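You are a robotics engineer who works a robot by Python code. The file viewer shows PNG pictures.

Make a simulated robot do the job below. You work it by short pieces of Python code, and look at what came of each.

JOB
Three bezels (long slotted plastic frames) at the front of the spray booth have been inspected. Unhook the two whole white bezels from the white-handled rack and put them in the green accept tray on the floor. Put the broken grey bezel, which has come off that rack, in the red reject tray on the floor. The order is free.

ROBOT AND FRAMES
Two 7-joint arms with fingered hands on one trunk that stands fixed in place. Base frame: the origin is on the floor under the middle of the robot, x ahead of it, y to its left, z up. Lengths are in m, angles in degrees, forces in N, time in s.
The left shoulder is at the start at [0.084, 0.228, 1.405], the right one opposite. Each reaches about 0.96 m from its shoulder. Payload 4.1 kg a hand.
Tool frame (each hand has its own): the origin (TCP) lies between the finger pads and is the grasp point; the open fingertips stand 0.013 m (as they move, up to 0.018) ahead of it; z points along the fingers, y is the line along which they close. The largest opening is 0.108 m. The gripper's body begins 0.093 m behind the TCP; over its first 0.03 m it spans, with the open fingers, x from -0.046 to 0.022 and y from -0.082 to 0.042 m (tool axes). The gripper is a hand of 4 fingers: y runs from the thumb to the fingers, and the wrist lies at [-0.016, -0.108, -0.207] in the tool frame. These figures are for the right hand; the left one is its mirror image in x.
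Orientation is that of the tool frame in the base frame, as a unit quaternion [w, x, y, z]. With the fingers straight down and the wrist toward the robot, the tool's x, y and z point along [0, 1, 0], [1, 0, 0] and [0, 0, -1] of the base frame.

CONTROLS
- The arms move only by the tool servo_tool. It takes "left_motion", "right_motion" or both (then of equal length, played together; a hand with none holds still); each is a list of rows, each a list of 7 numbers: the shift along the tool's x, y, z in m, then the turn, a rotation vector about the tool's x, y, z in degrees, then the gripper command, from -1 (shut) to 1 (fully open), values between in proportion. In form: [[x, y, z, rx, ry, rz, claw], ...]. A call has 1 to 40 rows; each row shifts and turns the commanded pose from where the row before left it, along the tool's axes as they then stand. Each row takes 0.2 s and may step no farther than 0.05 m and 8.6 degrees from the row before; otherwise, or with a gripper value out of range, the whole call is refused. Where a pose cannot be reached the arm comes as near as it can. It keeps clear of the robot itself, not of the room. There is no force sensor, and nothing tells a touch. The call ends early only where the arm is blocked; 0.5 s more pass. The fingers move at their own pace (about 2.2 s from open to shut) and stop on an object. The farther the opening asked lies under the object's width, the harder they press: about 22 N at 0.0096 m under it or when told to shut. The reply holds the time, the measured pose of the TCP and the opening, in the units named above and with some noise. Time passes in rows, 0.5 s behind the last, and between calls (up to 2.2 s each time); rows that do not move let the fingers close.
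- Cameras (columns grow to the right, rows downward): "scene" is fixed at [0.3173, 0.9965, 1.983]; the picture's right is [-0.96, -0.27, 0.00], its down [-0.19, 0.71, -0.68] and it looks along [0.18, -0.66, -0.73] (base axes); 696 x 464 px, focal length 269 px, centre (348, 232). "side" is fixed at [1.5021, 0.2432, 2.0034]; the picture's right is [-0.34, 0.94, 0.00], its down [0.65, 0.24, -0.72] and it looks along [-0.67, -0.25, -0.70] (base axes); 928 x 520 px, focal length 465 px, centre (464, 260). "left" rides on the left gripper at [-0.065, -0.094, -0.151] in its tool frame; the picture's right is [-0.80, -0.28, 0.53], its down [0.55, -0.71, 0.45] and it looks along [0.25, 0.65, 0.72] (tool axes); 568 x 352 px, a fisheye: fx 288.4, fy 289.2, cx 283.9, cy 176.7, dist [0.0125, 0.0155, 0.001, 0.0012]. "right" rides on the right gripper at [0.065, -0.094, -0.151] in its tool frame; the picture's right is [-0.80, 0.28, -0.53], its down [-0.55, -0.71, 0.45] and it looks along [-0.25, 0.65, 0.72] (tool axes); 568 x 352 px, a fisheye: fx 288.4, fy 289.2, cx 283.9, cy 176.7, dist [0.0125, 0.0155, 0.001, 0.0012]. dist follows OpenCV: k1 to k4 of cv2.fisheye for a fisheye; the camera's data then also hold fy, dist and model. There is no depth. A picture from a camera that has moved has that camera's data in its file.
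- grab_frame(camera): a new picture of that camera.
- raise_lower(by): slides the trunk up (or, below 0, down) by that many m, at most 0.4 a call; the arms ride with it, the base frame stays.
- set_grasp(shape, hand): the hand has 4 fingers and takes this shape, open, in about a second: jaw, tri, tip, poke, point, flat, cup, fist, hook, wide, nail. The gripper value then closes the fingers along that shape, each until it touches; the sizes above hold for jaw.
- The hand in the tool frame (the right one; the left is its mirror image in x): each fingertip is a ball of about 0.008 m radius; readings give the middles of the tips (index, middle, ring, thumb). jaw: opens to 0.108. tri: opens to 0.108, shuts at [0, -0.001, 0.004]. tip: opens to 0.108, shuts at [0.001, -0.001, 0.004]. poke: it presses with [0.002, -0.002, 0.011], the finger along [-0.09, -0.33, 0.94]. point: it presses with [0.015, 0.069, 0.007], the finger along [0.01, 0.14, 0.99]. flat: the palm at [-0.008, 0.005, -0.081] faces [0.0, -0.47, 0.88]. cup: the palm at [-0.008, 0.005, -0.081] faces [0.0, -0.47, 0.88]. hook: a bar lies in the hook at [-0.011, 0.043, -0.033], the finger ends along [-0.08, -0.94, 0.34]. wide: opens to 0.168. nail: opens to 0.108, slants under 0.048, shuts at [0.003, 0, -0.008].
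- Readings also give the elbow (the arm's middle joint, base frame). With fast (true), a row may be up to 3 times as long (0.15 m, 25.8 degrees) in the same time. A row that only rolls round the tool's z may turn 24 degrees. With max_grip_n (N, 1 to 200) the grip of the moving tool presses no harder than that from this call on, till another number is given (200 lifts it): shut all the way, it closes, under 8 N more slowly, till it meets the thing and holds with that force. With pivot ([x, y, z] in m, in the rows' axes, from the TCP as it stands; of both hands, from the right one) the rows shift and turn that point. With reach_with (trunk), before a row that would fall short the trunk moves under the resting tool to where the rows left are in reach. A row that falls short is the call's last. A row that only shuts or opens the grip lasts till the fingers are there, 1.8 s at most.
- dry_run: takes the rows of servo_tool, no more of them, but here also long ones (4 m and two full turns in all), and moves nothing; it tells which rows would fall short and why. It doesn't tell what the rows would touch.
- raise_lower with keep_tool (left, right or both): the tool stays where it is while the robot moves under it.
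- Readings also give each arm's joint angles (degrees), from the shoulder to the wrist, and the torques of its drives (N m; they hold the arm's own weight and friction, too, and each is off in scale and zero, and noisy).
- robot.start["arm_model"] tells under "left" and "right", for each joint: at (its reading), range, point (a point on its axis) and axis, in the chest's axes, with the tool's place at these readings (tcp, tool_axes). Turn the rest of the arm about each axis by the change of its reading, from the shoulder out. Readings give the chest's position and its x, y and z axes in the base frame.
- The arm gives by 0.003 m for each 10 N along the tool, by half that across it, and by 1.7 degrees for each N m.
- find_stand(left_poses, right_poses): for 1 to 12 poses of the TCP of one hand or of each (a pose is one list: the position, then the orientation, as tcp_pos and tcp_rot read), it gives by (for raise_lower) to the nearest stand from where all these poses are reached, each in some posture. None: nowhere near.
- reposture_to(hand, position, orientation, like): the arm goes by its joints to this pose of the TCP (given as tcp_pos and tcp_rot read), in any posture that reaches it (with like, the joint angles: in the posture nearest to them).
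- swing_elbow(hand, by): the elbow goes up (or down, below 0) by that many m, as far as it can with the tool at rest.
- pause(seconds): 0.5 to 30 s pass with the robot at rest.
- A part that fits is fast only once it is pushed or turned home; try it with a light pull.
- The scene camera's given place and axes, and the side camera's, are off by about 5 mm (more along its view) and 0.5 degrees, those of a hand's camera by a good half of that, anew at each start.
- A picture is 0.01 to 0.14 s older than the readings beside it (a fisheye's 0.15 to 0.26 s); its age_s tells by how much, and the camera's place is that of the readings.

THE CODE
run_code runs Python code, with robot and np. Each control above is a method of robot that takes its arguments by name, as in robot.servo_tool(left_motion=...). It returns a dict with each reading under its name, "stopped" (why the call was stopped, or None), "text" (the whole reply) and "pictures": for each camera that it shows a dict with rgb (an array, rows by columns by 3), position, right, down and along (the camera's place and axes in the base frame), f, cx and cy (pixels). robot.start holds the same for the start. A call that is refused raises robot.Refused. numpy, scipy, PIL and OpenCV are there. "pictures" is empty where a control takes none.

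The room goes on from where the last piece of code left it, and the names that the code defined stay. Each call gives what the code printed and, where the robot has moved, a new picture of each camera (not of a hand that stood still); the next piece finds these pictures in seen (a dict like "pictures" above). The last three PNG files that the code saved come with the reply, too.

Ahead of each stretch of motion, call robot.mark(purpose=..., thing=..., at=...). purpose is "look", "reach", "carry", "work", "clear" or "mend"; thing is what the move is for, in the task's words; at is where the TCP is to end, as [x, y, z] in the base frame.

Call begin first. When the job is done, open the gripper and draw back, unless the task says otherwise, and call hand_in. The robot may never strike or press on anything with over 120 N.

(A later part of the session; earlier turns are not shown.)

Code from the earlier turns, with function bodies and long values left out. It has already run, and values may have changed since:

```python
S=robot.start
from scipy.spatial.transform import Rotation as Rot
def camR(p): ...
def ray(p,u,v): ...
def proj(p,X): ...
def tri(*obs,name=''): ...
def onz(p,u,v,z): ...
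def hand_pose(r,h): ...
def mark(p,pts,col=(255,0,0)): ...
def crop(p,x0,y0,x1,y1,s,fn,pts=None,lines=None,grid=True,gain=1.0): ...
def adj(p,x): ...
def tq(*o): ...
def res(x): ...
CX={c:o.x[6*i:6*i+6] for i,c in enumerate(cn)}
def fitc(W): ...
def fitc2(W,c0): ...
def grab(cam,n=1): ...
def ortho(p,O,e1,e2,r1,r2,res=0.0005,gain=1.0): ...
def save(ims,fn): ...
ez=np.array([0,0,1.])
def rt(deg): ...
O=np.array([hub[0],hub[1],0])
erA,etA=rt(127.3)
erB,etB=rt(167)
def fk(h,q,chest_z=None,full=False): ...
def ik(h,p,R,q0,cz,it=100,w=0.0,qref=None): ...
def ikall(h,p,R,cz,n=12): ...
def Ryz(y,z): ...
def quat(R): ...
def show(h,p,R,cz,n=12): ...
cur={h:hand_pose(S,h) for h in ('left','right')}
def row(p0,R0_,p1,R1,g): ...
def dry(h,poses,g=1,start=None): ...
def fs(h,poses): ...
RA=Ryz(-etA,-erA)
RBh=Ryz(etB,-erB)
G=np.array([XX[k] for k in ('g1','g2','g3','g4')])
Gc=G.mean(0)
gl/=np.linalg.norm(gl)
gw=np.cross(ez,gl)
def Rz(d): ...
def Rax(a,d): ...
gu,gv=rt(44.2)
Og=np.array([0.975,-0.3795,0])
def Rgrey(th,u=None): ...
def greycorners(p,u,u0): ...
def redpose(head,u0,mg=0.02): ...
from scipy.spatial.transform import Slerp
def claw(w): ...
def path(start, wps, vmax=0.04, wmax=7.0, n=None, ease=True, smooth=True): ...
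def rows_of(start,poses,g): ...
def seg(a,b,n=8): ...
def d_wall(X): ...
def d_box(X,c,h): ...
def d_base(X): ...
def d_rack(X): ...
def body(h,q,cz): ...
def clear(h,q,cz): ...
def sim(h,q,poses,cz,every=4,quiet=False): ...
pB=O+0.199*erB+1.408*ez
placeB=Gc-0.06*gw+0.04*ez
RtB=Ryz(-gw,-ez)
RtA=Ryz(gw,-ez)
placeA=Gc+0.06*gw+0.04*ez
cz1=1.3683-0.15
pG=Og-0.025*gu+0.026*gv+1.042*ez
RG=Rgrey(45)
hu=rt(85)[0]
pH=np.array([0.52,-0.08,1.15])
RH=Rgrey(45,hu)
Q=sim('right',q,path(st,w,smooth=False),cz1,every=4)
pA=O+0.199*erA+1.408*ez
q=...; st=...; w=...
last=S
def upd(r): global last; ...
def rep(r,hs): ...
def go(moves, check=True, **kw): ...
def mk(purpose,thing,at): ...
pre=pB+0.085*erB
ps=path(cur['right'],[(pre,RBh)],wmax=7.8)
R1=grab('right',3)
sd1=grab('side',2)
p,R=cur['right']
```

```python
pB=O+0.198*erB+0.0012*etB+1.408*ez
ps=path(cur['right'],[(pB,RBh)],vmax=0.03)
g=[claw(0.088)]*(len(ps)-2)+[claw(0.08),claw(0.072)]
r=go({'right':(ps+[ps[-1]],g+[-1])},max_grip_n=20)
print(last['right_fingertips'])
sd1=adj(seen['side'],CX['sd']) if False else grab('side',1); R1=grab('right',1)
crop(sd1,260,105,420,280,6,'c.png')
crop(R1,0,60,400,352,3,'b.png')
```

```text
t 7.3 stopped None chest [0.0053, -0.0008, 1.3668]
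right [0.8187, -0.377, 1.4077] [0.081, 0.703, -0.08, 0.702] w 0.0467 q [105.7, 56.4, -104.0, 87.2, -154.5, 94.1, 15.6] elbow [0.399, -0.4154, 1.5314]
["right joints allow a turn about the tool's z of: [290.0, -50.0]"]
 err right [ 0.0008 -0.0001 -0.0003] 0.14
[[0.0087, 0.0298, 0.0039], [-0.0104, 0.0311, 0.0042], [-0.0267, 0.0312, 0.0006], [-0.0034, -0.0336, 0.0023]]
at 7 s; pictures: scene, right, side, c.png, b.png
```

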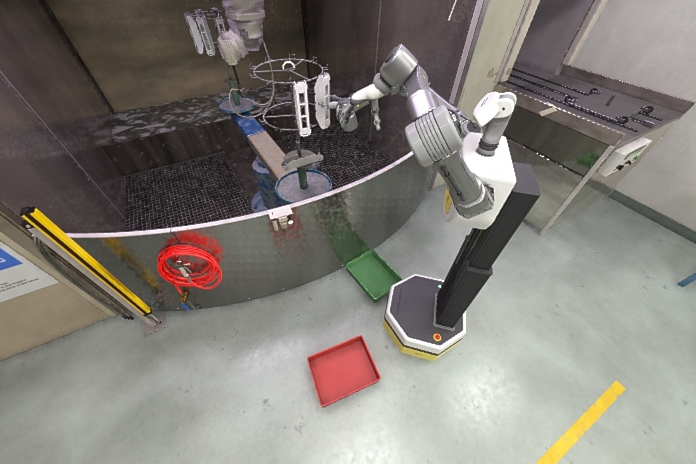

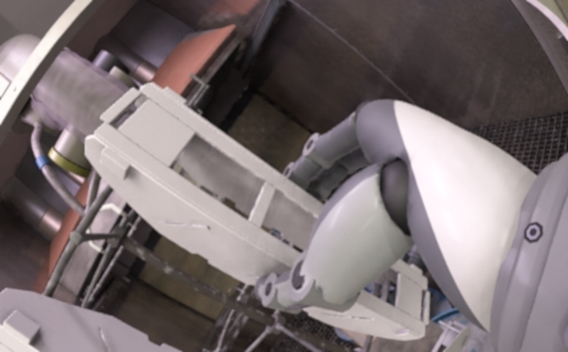

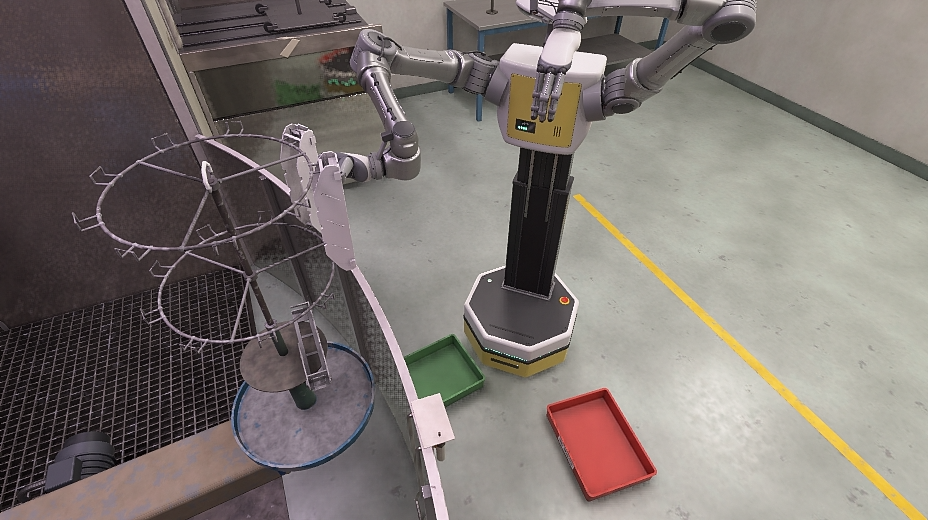

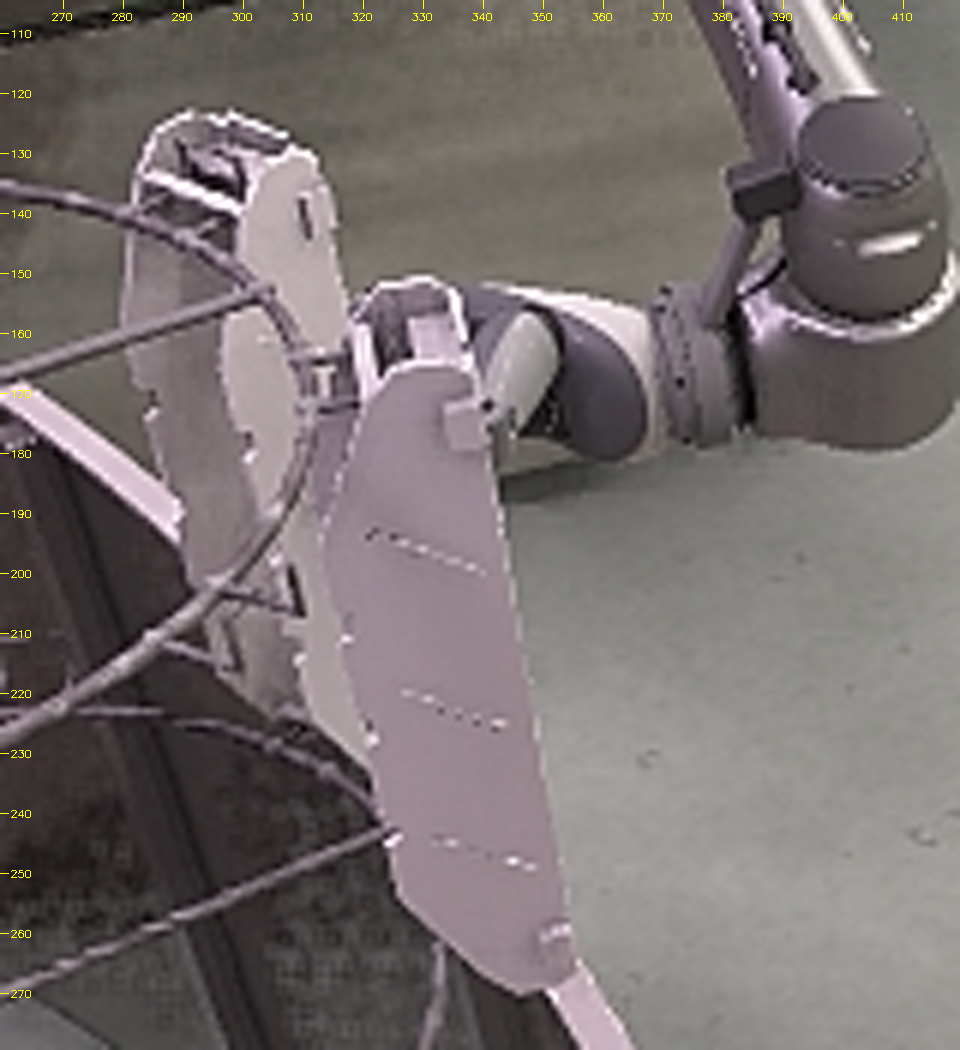

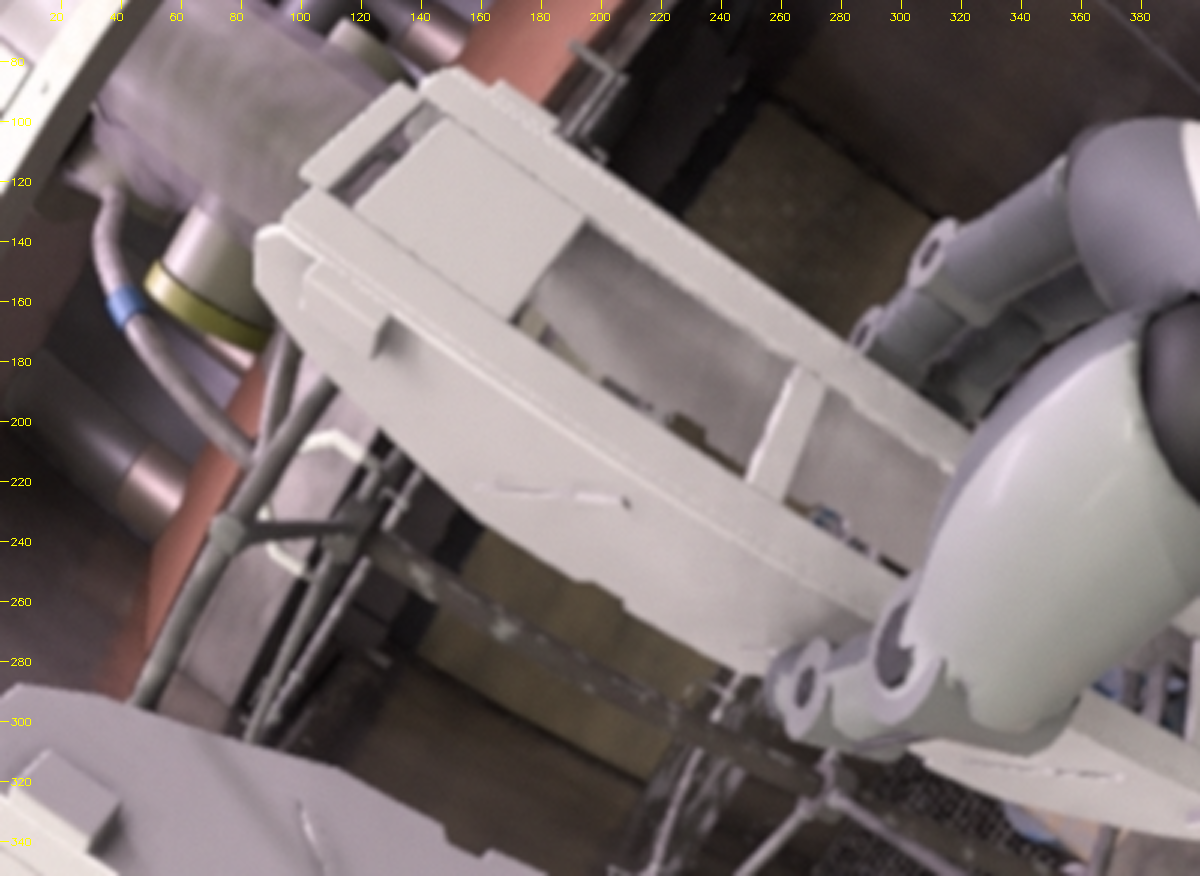

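```python
def unhook_pose(g0,er,et,lift,tilt,out):
    piv=O+0.195*er+1.529*ez; Q=Rax(-et,tilt); return piv+Q@(g0[0]-piv)+lift*ez+out*er, Q@g0[1]
gB=cur['right']; RgB=R1
mk('carry','white bezel (right one): off its hook and into the green accept tray',placeB)
ps=[unhook_pose(gB,erB,etB,*a) for a in [(0.004,1,0),(0.012,3,0.0005),(0.021,5,0.0015),(0.026,6,0.003)]]
r=go({'right':(ps,-1)})
sd1=grab('side',2); R1=grab('right',1)
crop(sd1,270,105,350,185,13,'c.png')
crop(R1,0,60,400,352,3,'b.png')
```

```text
t 9.4 stopped None chest [0.0061, -0.0001, 1.3677]
right [0.8011, -0.3724, 1.4354] [0.076, 0.74, -0.085, 0.663] w 0.0433 q [111.9, 58.8, -105.8, 89.3, -145.9, 92.9, 9.5] elbow [0.3798, -0.4177, 1.5677]
["right joints allow a turn about the tool's z of: [360.0, -50.0]"]
 err right [-0.0023  0.0011  0.0008] 0.24
at 9 s; pictures: scene, right, side, c.png, b.png
```

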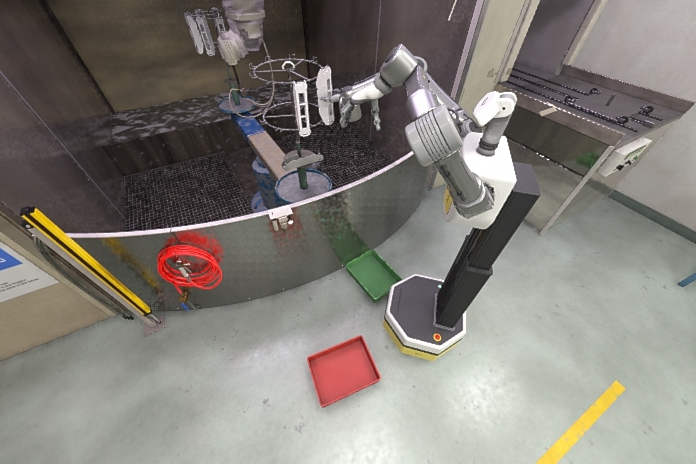

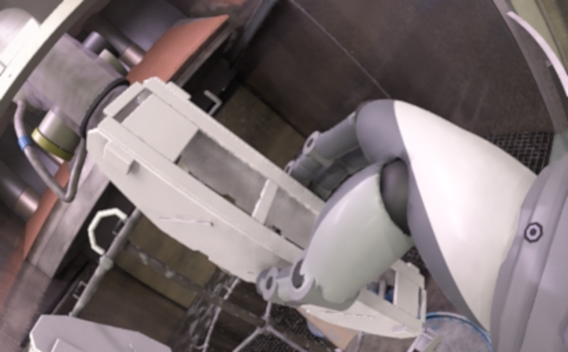

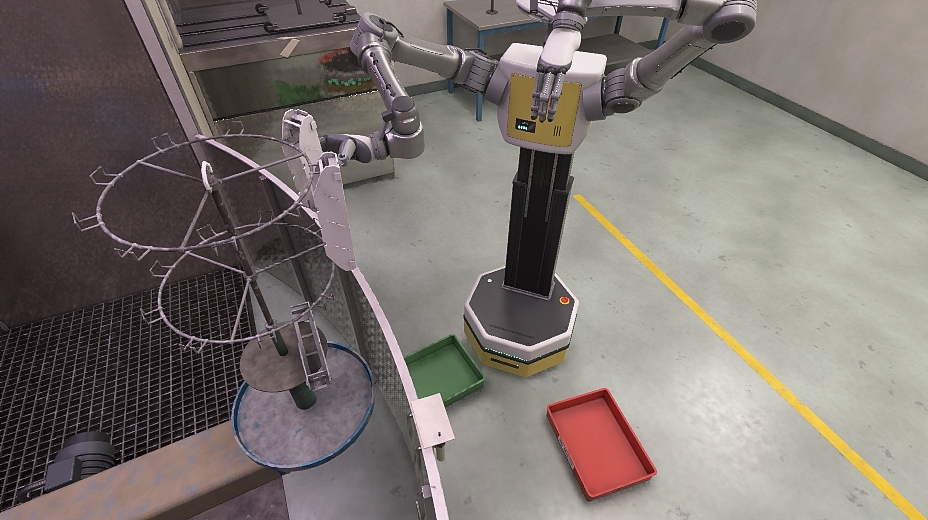

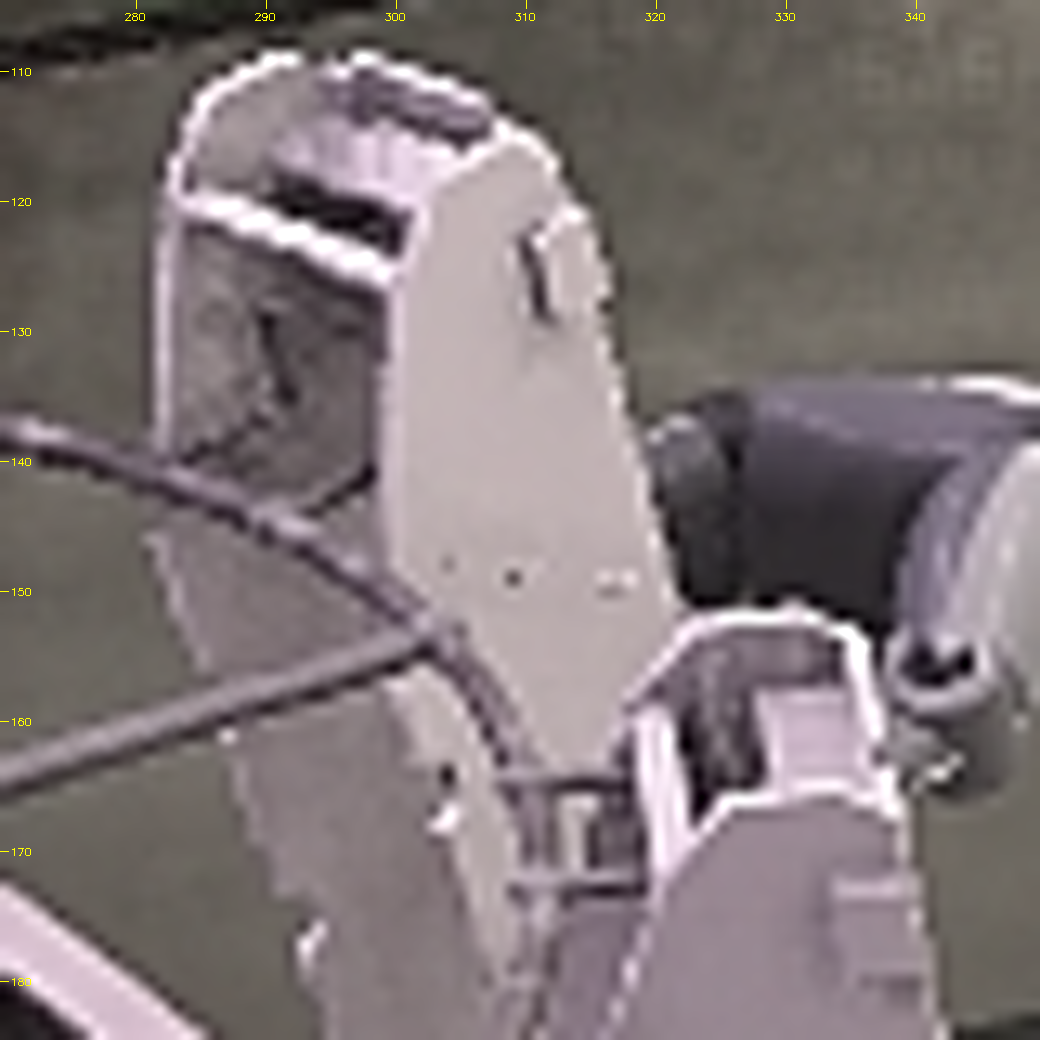

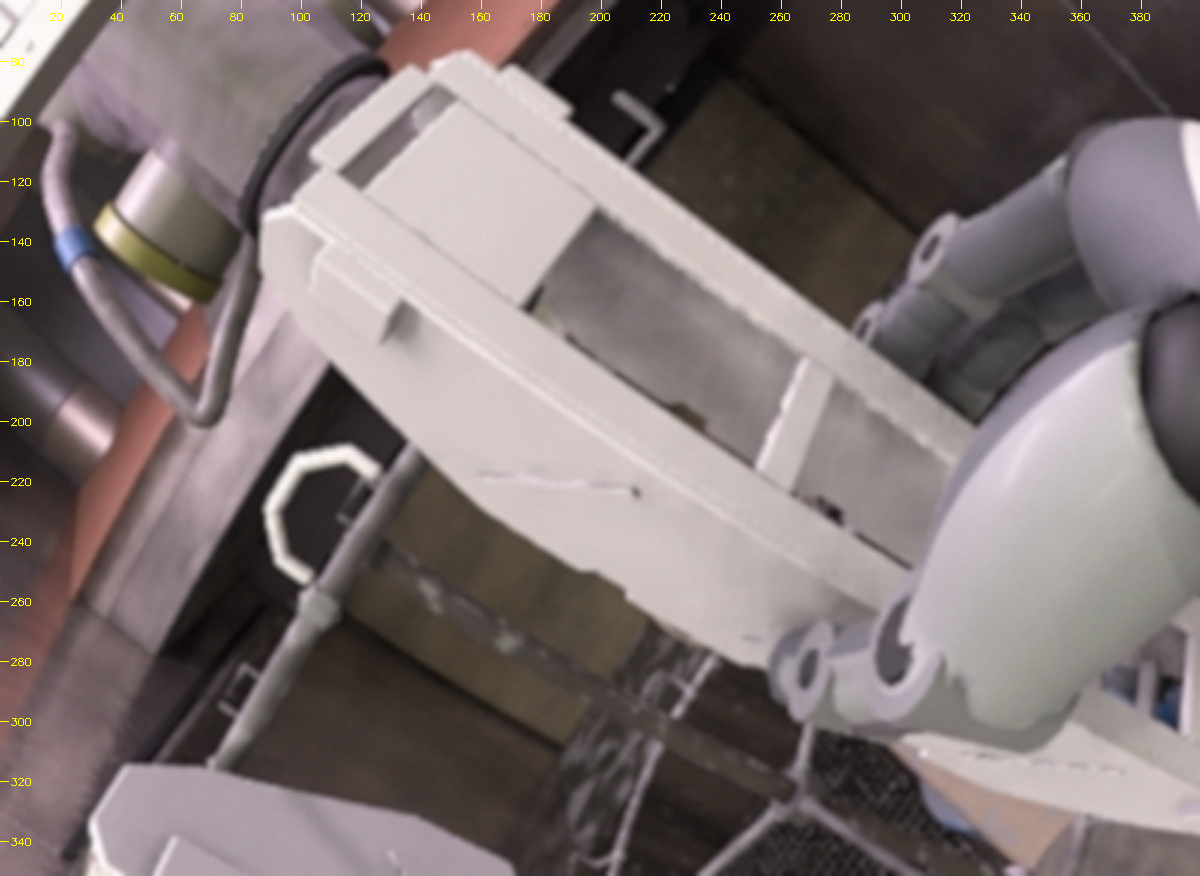

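```python
print(last['right_fingertips'])
def bez_pts(p,R): return np.array([p+R@[a,b,c] for a in (-0.14,-0.07,0,0.07,0.14) for b in (-0.03,0.03) for c in (-0.025,0.035)])
placeB=Gc-0.06*gw-0.005*gl+0.04*ez
w=[unhook_pose(gB,erB,etB,0.029,7,0.025),unhook_pose(gB,erB,etB,0.027,11,0.065),(np.array([0.50,-0.36,1.22]),Slerp([0,1],Rot.from_matrix([gB[1],RtB]))(0.65).as_matrix()),(placeB+0.9*ez,RtB)]
ps=path(cur['right'],w,vmax=0.04,wmax=6.5)
Q=sim('right',last['right_joint angles'],ps,1.368,every=3)
print([ (round(d_wall(bez_pts(*a)).min(),2),round(d_rack(bez_pts(*a)).min(),2)) for a in ps])
r=go({'right':(ps,-1)})
print(last['right_fingertips'])
```

```text
[[0.0096, 0.0291, 0.0036], [-0.0104, 0.0306, 0.0045], [-0.0267, 0.0312, 0.0006], [-0.0034, -0.0336, 0.0023]]
2 [ 0.725 -0.357  1.437] [ 116   64 -105  102 -138  100    8] e0.000 [ 0.35 -0.44  1.59] {'wall': 0.52, 'base': 1.08, 'rack': 0.14, 'chest': 0.3}
5 [ 0.629 -0.358  1.387] [ 117   70 -103  112 -120  108    7] e0.000 [ 0.32 -0.47  1.59] {'wall': 0.51, 'base': 1.08, 'rack': 0.23, 'chest': 0.27}
8 [ 0.547 -0.36   1.29 ] [ 111   72 -102  119 -107  109   14] e0.000 [ 0.32 -0.49  1.56] {'wall': 0.46, 'base': 1.08, 'rack': 0.27, 'chest': 0.25}
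11 [ 0.484 -0.36   1.194] [ 102   72 -104  122  -99  104   17] e0.000 [ 0.33 -0.5   1.52] {'wall': 0.4, 'base': 1.01, 'rack': 0.28, 'chest': 0.25}
14 [ 0.434 -0.359  1.094] [  91   70 -107  121  -98   96   18] e0.000 [ 0.35 -0.51  1.47] {'wall': 0.33, 'base': 0.92, 'rack': 0.29, 'chest': 0.25}
17 [ 0.396 -0.358  0.983] [  78   65 -110  112  -97   87   14] e0.000 [ 0.36 -0.5   1.4 ] {'wall': 0.26, 'base': 0.82, 'rack': 0.32, 'chest': 0.26}
19 [ 0.386 -0.357  0.94 ] [  74   62 -111  107  -96   84   10] e0.000 [ 0.37 -0.5   1.37] {'wall': 0.23, 'base': 0.78, 'rack': 0.34, 'chest': 0.27}
[(np.float64(0.41), np.float64(0.0)), (np.float64(0.41), np.float64(0.01)), (np.float64(0.41), np.float64(0.03)), (np.float64(0.4), np.float64(0.04)), (np.float64(0.38), np.float64(0.06)), (np.float64(0.37), np.float64(0.08)), (np.float64(0.35), np.float64(0.1)), (np.float64(0.34), np.float64(0.12)), (np.float64(0.33), np.float64(0.14)), (np.float64(0.32), np.float64(0.15)), (np.float64(0.32), np.float64(0.17)), (np.float64(0.3), np.float64(0.2)), (np.float64(0.28), np.float64(0.23)), (np.float64(0.25), np.float64(0.25)), (np.float64(0.22), np.float64(0.28)), (np.float64(0.17), np.float64(0.31)), (np.float64(0.14), np.float64(0.35)), (np.float64(0.1), np.float64(0.39)), (np.float64(0.09), np.float64(0.42)), (np.float64(0.08), np.float64(0.43))]
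t 14.7 stopped None chest [0.0038, -0.001, 1.3721]
right [0.3888, -0.358, 0.9389] [-0.002, 0.944, -0.331, 0.004] w 0.0435 q [78.5, 59.7, -118.5, 106.8, -94.3, 78.3, 11.7] elbow [0.3805, -0.4839, 1.3889]
["right joints allow a turn about the tool's z of: [320.0, -100.0]"]
 err right [ 0.0028 -0.0013 -0.0011] 0.51
[[0.0096, 0.0291, 0.0036], [-0.0104, 0.0306, 0.0045], [-0.0267, 0.0312, 0.0006], [-0.0034, -0.0336, 0.0023]]
at 15 s; pictures: scene, right, side
```

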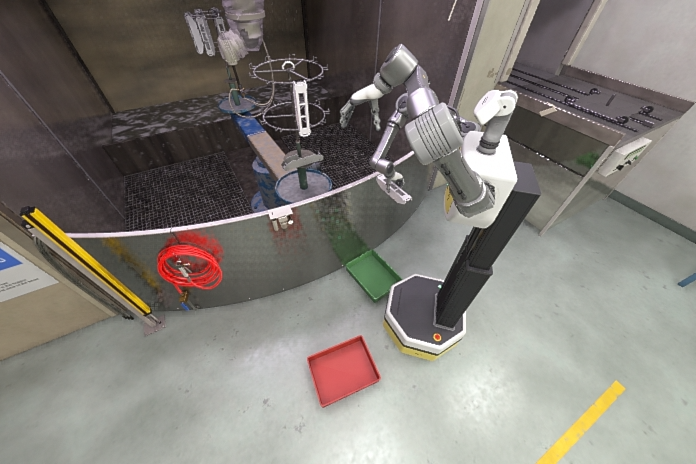

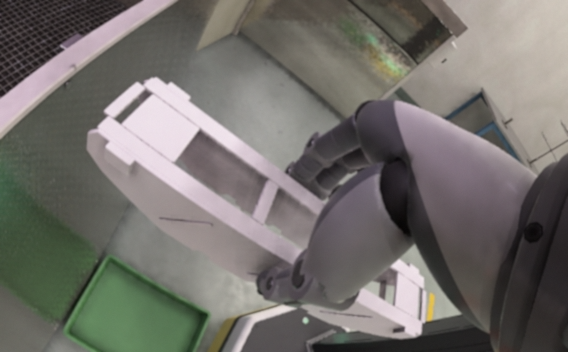

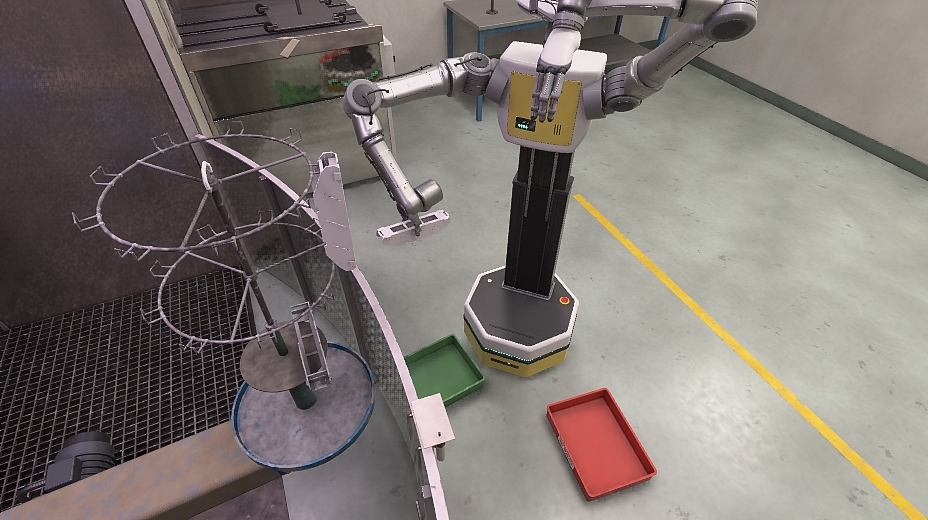

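```python
print(clear('right',last['right_joint angles'],0.62),clear('left',last['left_joint angles'],0.62))
Rc1=grab('right',2); sdc=grab('side',2); pc,Rcc=cur['right']
for by in (-0.4,-0.35):
    r=robot.raise_lower(by=by); upd(r); rep(r,['right'])
    if r['stopped']: break
R2=grab('right',2); sd2=grab('side',1); sc2=grab('scene',1)
p,R=cur['right']
save([ortho(R2,p-0.024*R[:,2],R[:,1],R[:,0],(-0.06,0.06),(-0.16,0.16)),ortho(R2,p-0.0265*R[:,1],-R[:,2],R[:,0],(-0.06,0.06),(-0.16,0.16)),ortho(sdc,pc-0.0265*Rcc[:,1],-Rcc[:,2],Rcc[:,0],(-0.06,0.06),(-0.16,0.16)),ortho(sd2,p-0.0265*R[:,1],-R[:,2],R[:,0],(-0.06,0.06),(-0.16,0.16))],'a.png')
crop(R2,0,0,568,352,2,'b.png',lines=[np.vstack([G,G[:1]])])
```

```text
{'wall': np.float64(0.08892638768095482), 'base': np.float64(0.20783502858829966), 'rack': np.float64(0.7161550720947694), 'chest': np.float64(0.27034269853470294)} {'wall': np.float64(0.3864764370028055), 'base': np.float64(0.33884809539517974), 'rack': np.float64(0.6084293413739847), 'chest': np.float64(0.2536156527520342)}
t 20.1 stopped None chest [0.0027, -0.0016, 0.9723]
right [0.3883, -0.3573, 0.5379] [-0.002, 0.944, -0.331, 0.004] w 0.0429 q [78.5, 59.6, -118.6, 106.6, -94.2, 78.2, 11.6] elbow [0.3867, -0.4858, 0.99]
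t 25.0 stopped None chest [0.002, -0.0012, 0.6238]
right [0.3887, -0.3582, 0.189] [-0.002, 0.944, -0.331, 0.004] w 0.0434 q [78.4, 59.5, -118.5, 106.2, -94.2, 78.2, 11.4] elbow [0.3832, -0.484, 0.6393]
at 25 s; pictures: scene, right, left, side, a.png, b.png
```

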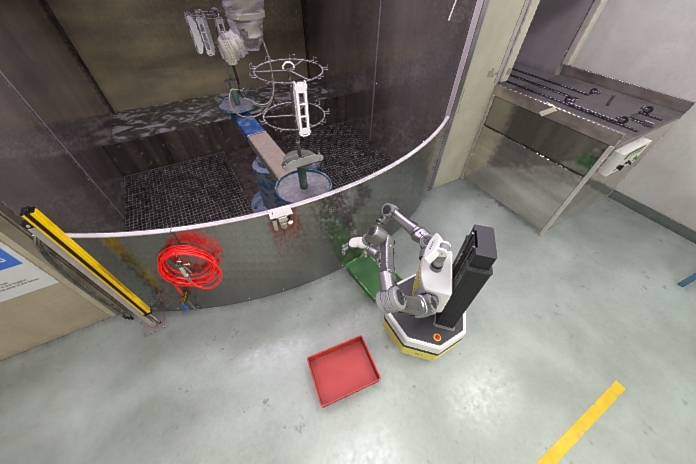

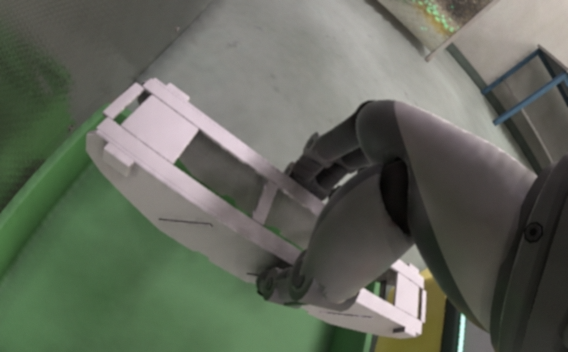

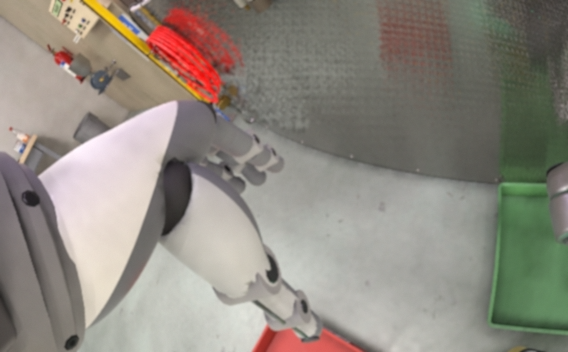

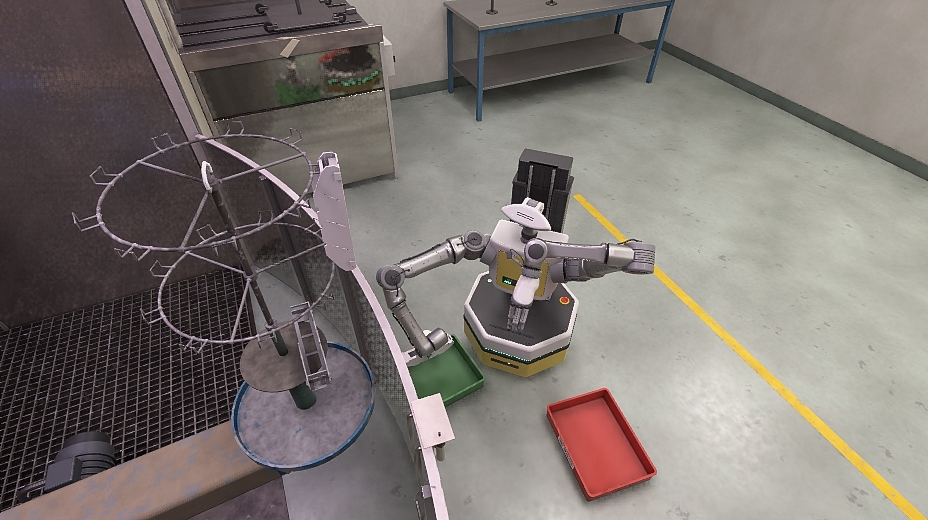

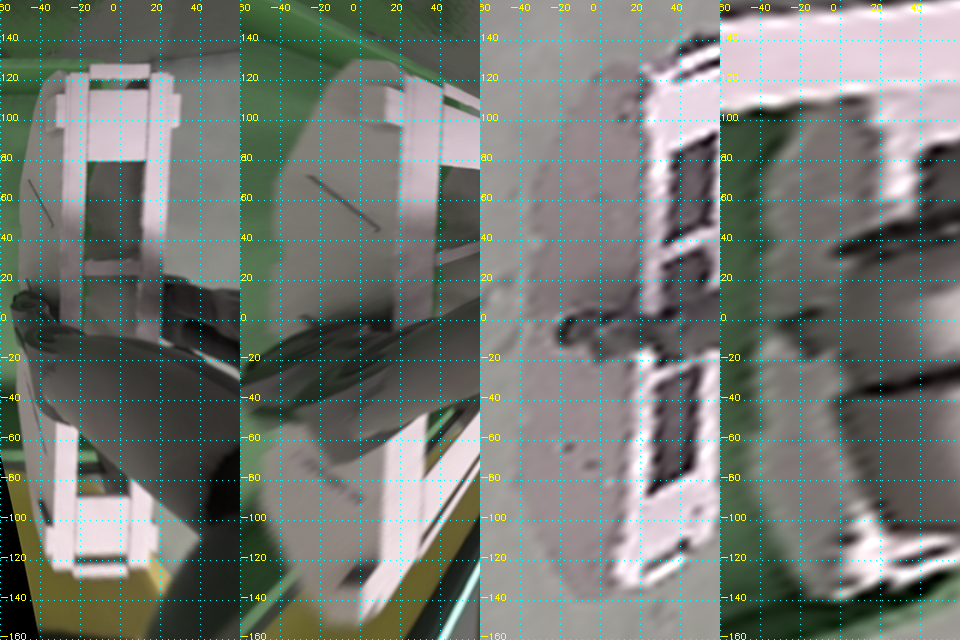

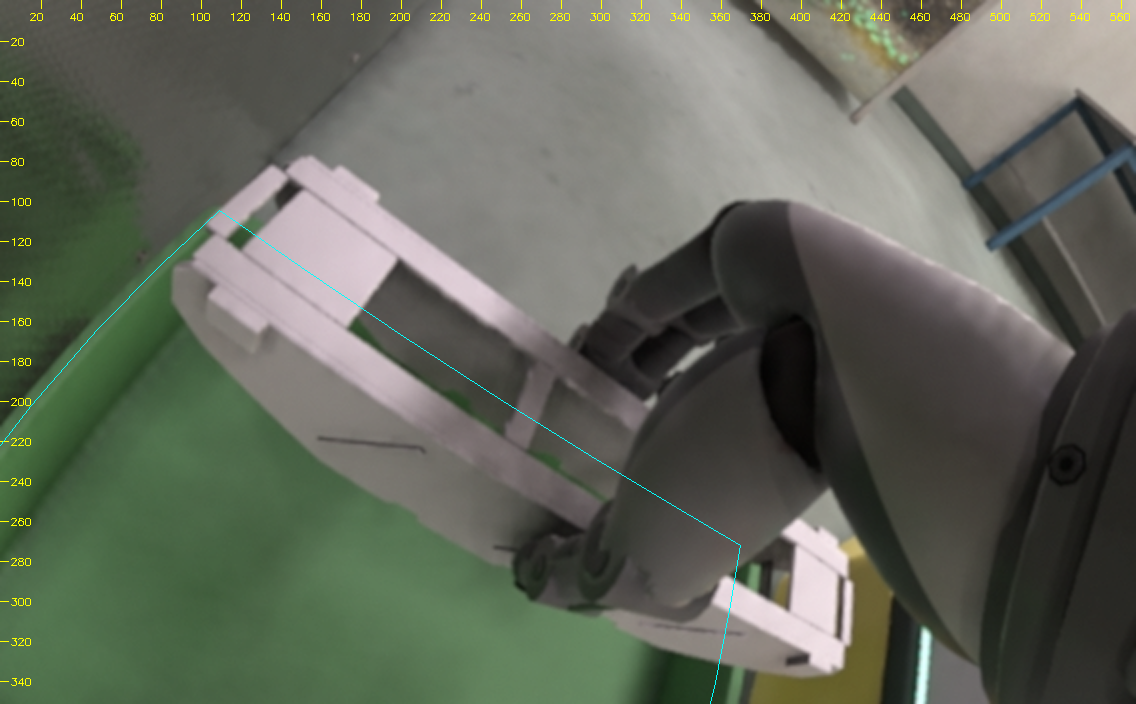

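```python
def bezel_lines(p,Rb):
    # bezel frame: x up its length (0 at the middle), y across, z depth (0 at the face)
    L=[]
    for y in (-0.025,0.025):
        L.append([[0.128,y,0.0],[-0.128,y,0.0]])
        L.append([[0.128,y,0],[0.135,y,0.008],[0.135,y,0.022],[0.118,y,0.04],[0.078,y,0.058],[-0.078,y,0.058],[-0.118,y,0.04],[-0.135,y,0.022],[-0.135,y,0.008],[-0.128,y,0]])
    L.append([[0.085,-0.015,0],[0.085,0.015,0],[-0.085,0.015,0],[-0.085,-0.015,0],[0.085,-0.015,0]])
    return [np.array(l)@Rb.T+p for l in L]
crop(R2,70,60,230,200,6,'a.png'); crop(R2,330,240,440,345,8,'b.png')
p,R=cur['right']
crop(R2,60,50,450,352,3,'c.png',lines=bezel_lines(p+R@[-0.006,-0.002,-0.023],R@Rax([0,1,0],2)))
```

```text
at 25 s; pictures: a.png, b.png, c.png
```

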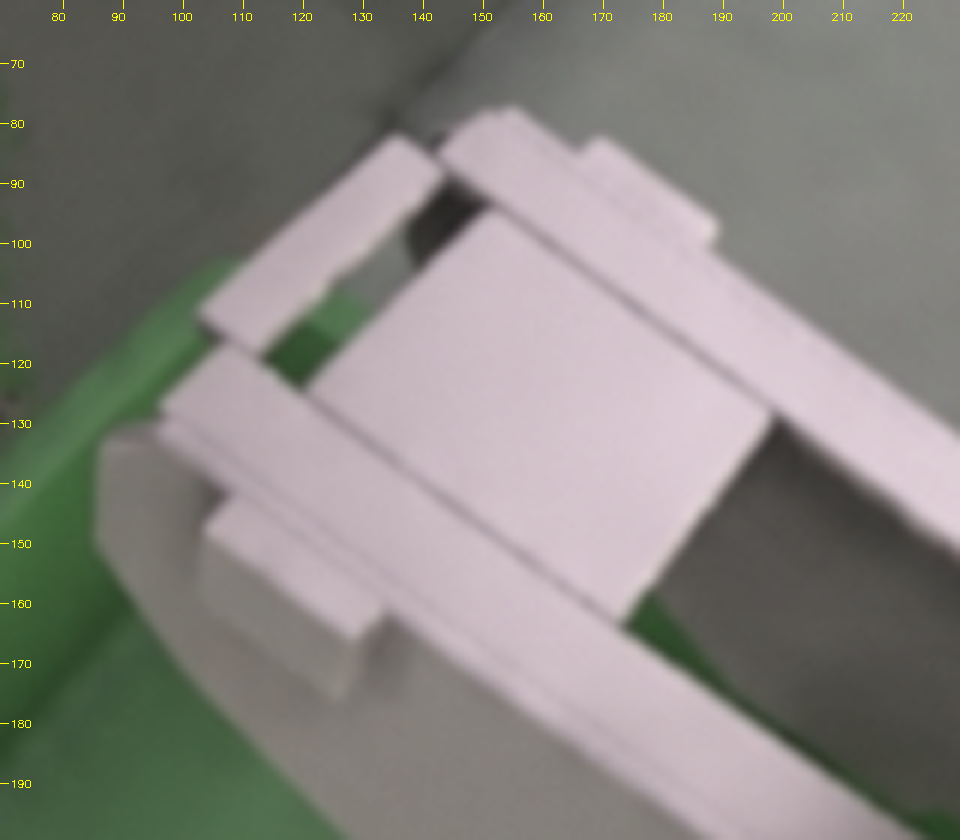

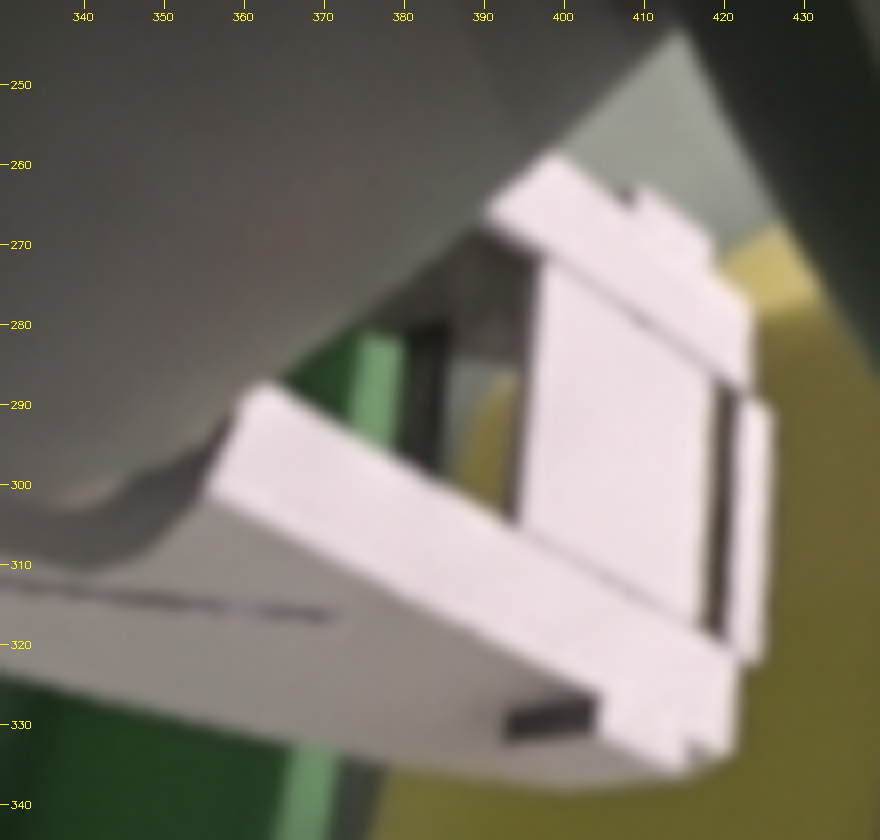

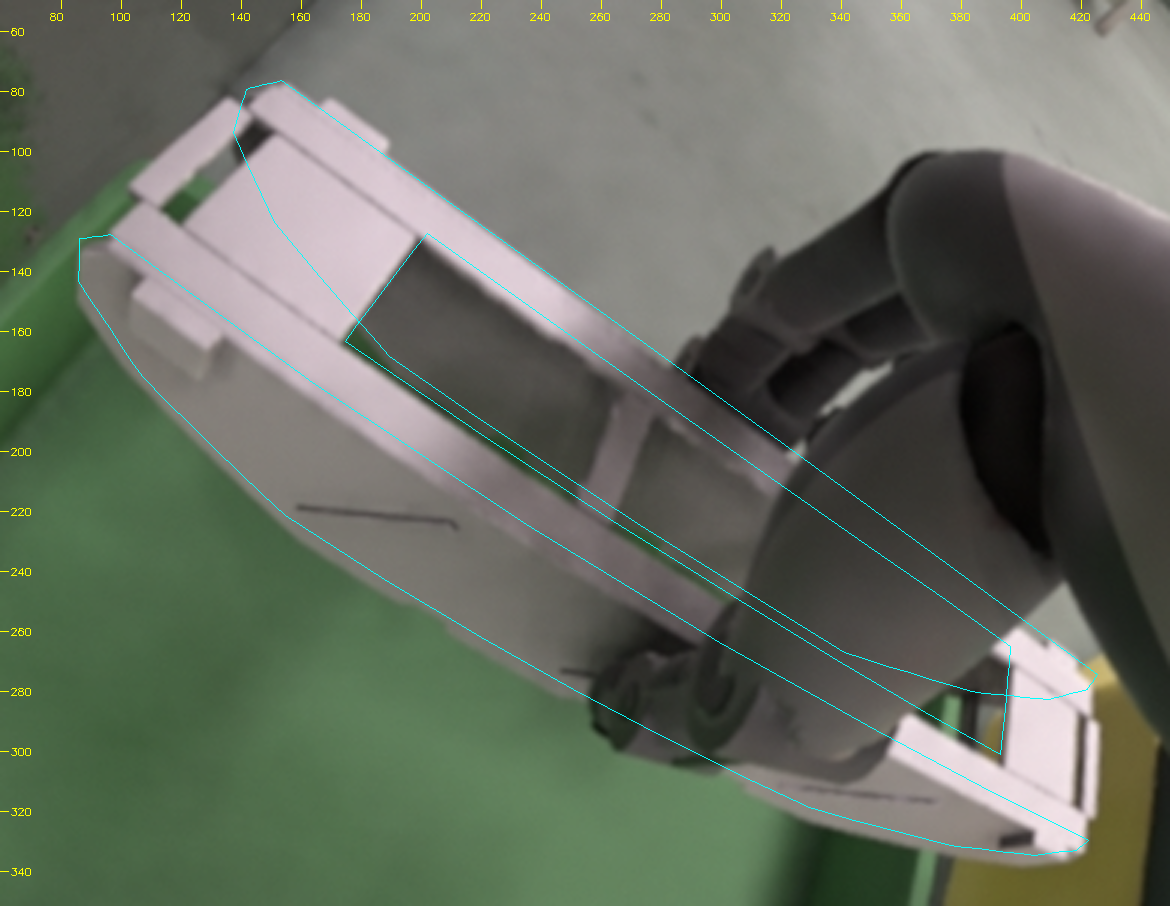

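```python
Rp=RtB@Rax([0,1,0],-2); placeB=Gc-0.058*gw+0.003*gl+0.0395*ez
ps=path(cur['right'],[(placeB+0.014*ez,Rp)],vmax=0.04)+[(placeB+0.006*ez,Rp),(placeB,Rp)]
sim('right',last['right_joint angles'],ps,0.6238,every=3)
r=go({'right':(ps,-1)})
R3=grab('right',2)
crop(R3,60,50,450,352,3,'c.png')
crop(grab('side',1),390,310,500,420,8,'a.png')
```

```text
2 [ 0.391 -0.359  0.121] [  72   54 -119   96  -95   74    8] e0.000 [ 0.39 -0.47  0.59] {'wall': 0.09, 'base': 0.2, 'rack': 0.75, 'chest': 0.29}
5 [ 0.394 -0.36   0.054] [  65   48 -119   85  -96   70    4] e0.000 [ 0.39 -0.45  0.53] {'wall': 0.1, 'base': 0.2, 'rack': 0.8, 'chest': 0.3}
7 [ 0.394 -0.36   0.04 ] [  63   47 -118   83  -96   69    3] e0.000 [ 0.39 -0.44  0.52] {'wall': 0.1, 'base': 0.2, 'rack': 0.81, 'chest': 0.3}
t 27.1 stopped None chest [0.0018, -0.0009, 0.6239]
right [0.3923, -0.3588, 0.0403] [-0.005, 0.943, -0.332, -0.02] w 0.0436 q [63.0, 47.1, -117.3, 83.0, -96.1, 70.4, 3.1] elbow [0.3891, -0.4461, 0.5228]
["right joints allow a turn about the tool's z of: [330.0, -90.0]"]
 err right [-0.0012  0.0013  0.0008] 0.44
at 27 s; pictures: scene, right, side, c.png, a.png
```

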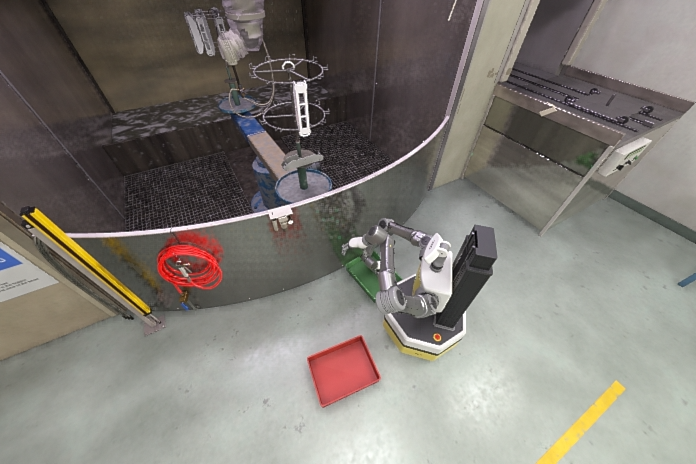

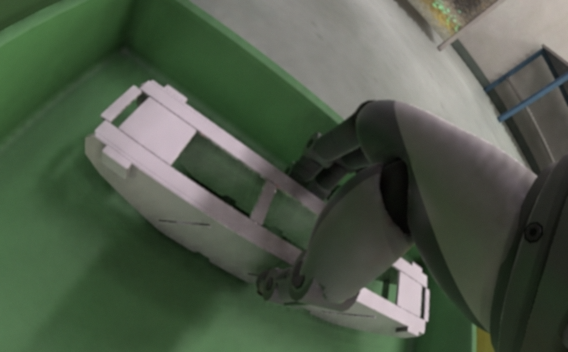

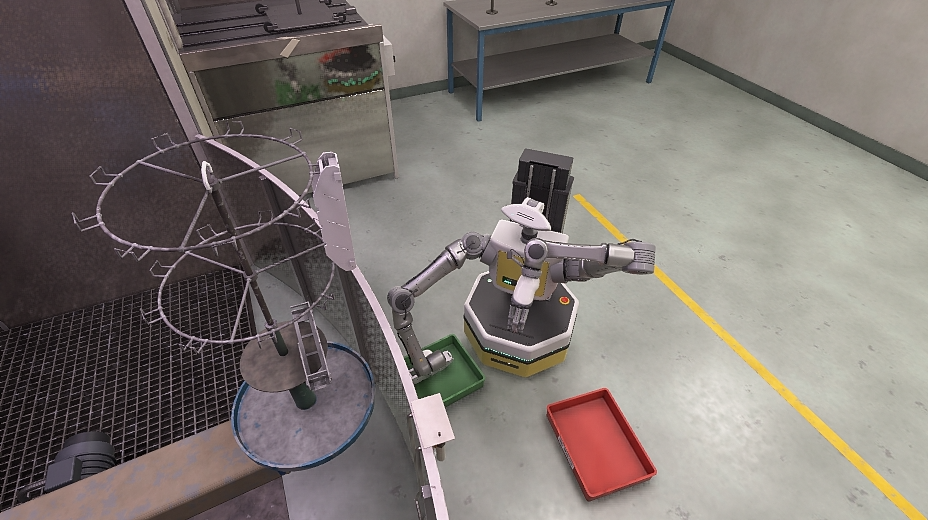

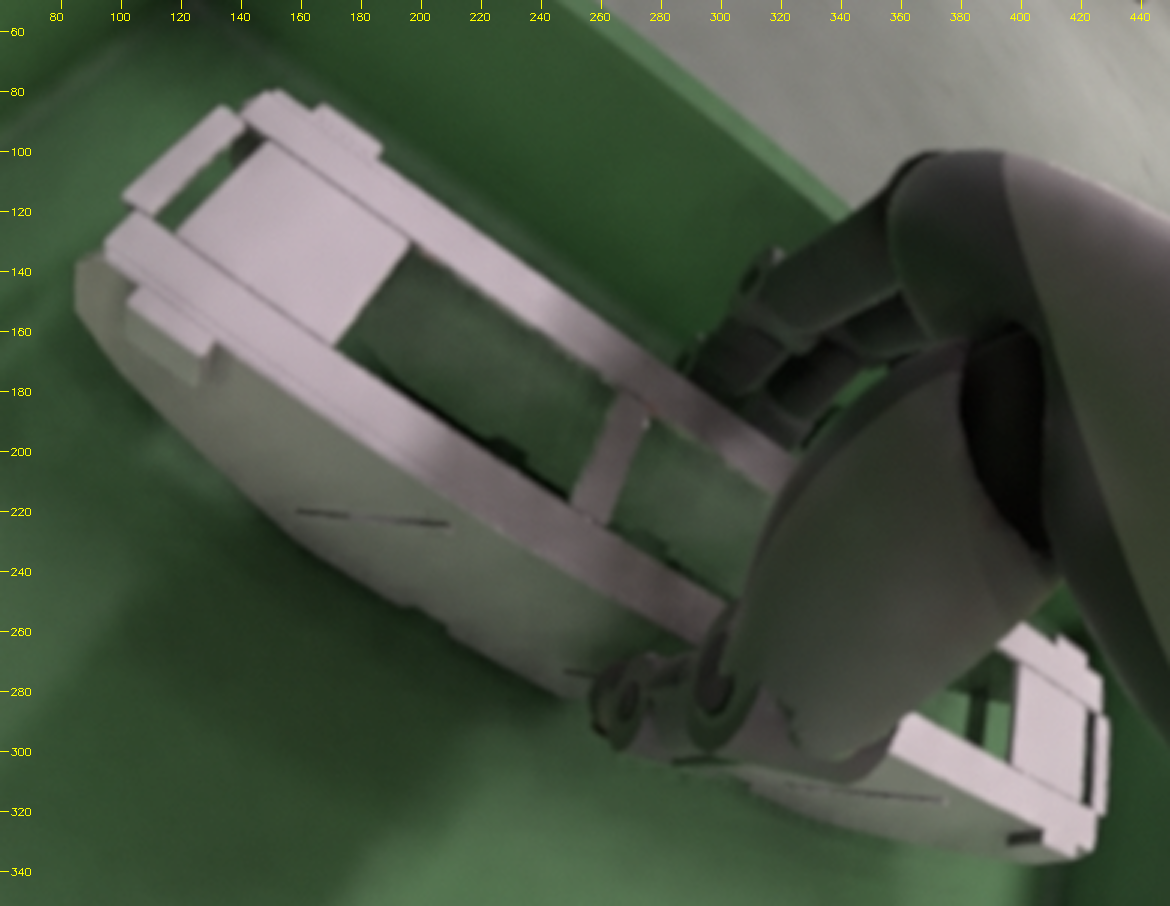

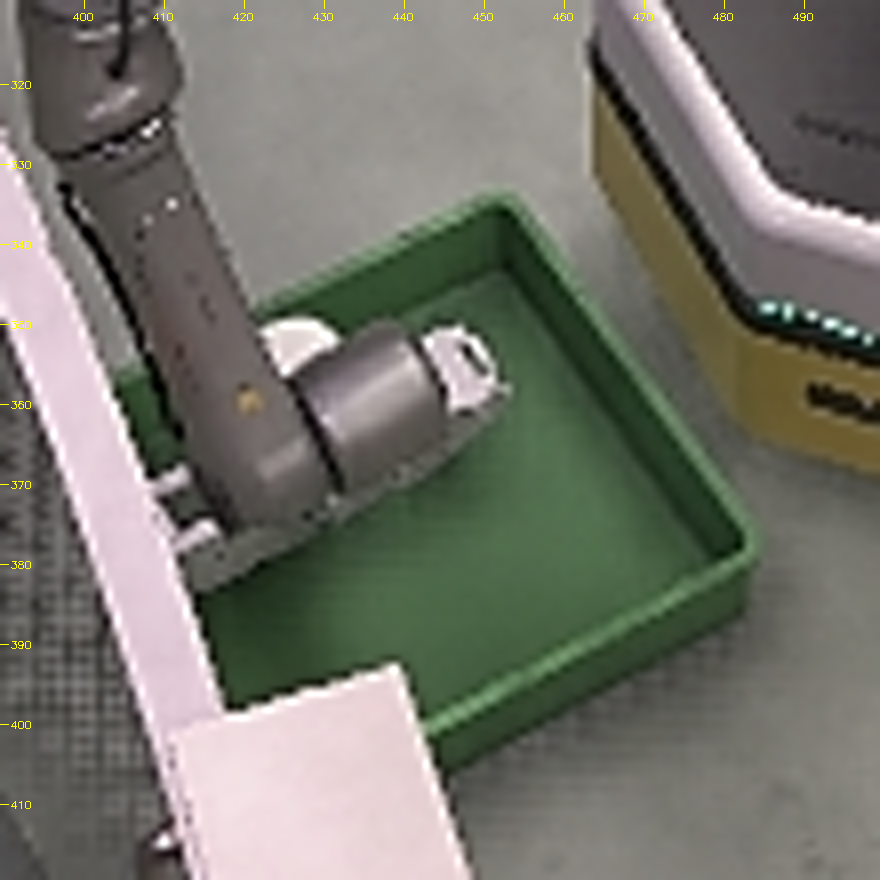

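```python
p,R=cur['right']
up=np.array([0.40,-0.33,0.32]); Rup=Rz(40)@RtB
ps=path(cur['right'],[(p+0.07*ez,R),(up,Rup)],vmax=0.042)
sim('right',last['right_joint angles'],ps,0.6238,every=2)
mk('clear','white bezel (right one) in the green accept tray',up)
r=go({'right':([(p,R)]+ps,claw(0.074))})
crop(grab('side',1),390,310,500,420,8,'a.png')
```

```text
1 [ 0.392 -0.359  0.083] [  67   51 -117   90  -95   73    5] e0.000 [ 0.39 -0.46  0.56] {'wall': 0.1, 'base': 0.2, 'rack': 0.78, 'chest': 0.3}
3 [ 0.393 -0.357  0.155] [  75   56 -119  102  -98   77    5] e0.000 [ 0.39 -0.47  0.61] {'wall': 0.09, 'base': 0.2, 'rack': 0.73, 'chest': 0.28}
5 [ 0.395 -0.35   0.223] [  84   60 -120  114 -102   82    1] e0.000 [ 0.39 -0.47  0.67] {'wall': 0.09, 'base': 0.21, 'rack': 0.69, 'chest': 0.24}
7 [ 0.398 -0.338  0.287] [  92   63 -120  124 -104   86   -4] e0.000 [ 0.38 -0.47  0.72] {'wall': 0.1, 'base': 0.23, 'rack': 0.65, 'chest': 0.22}
9 [ 0.4  -0.33  0.32] [  97   64 -119  128 -105   88   -8] e0.000 [ 0.37 -0.47  0.74] {'wall': 0.1, 'base': 0.25, 'rack': 0.63, 'chest': 0.2}
t 31.5 stopped None chest [0.0019, 0.0001, 0.6213]
right [0.3983, -0.3291, 0.317] [-0.001, 1.0, 0.014, 0.001] w 0.0743 q [97.9, 63.3, -120.1, 128.7, -104.9, 87.2, -7.2] elbow [0.3759, -0.4708, 0.7456]
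["right joints allow a turn about the tool's z of: [220.0, -50.0]"]
 err right [-0.0017  0.0009 -0.003 ] 0.3
at 31 s; pictures: scene, right, side, a.png
```

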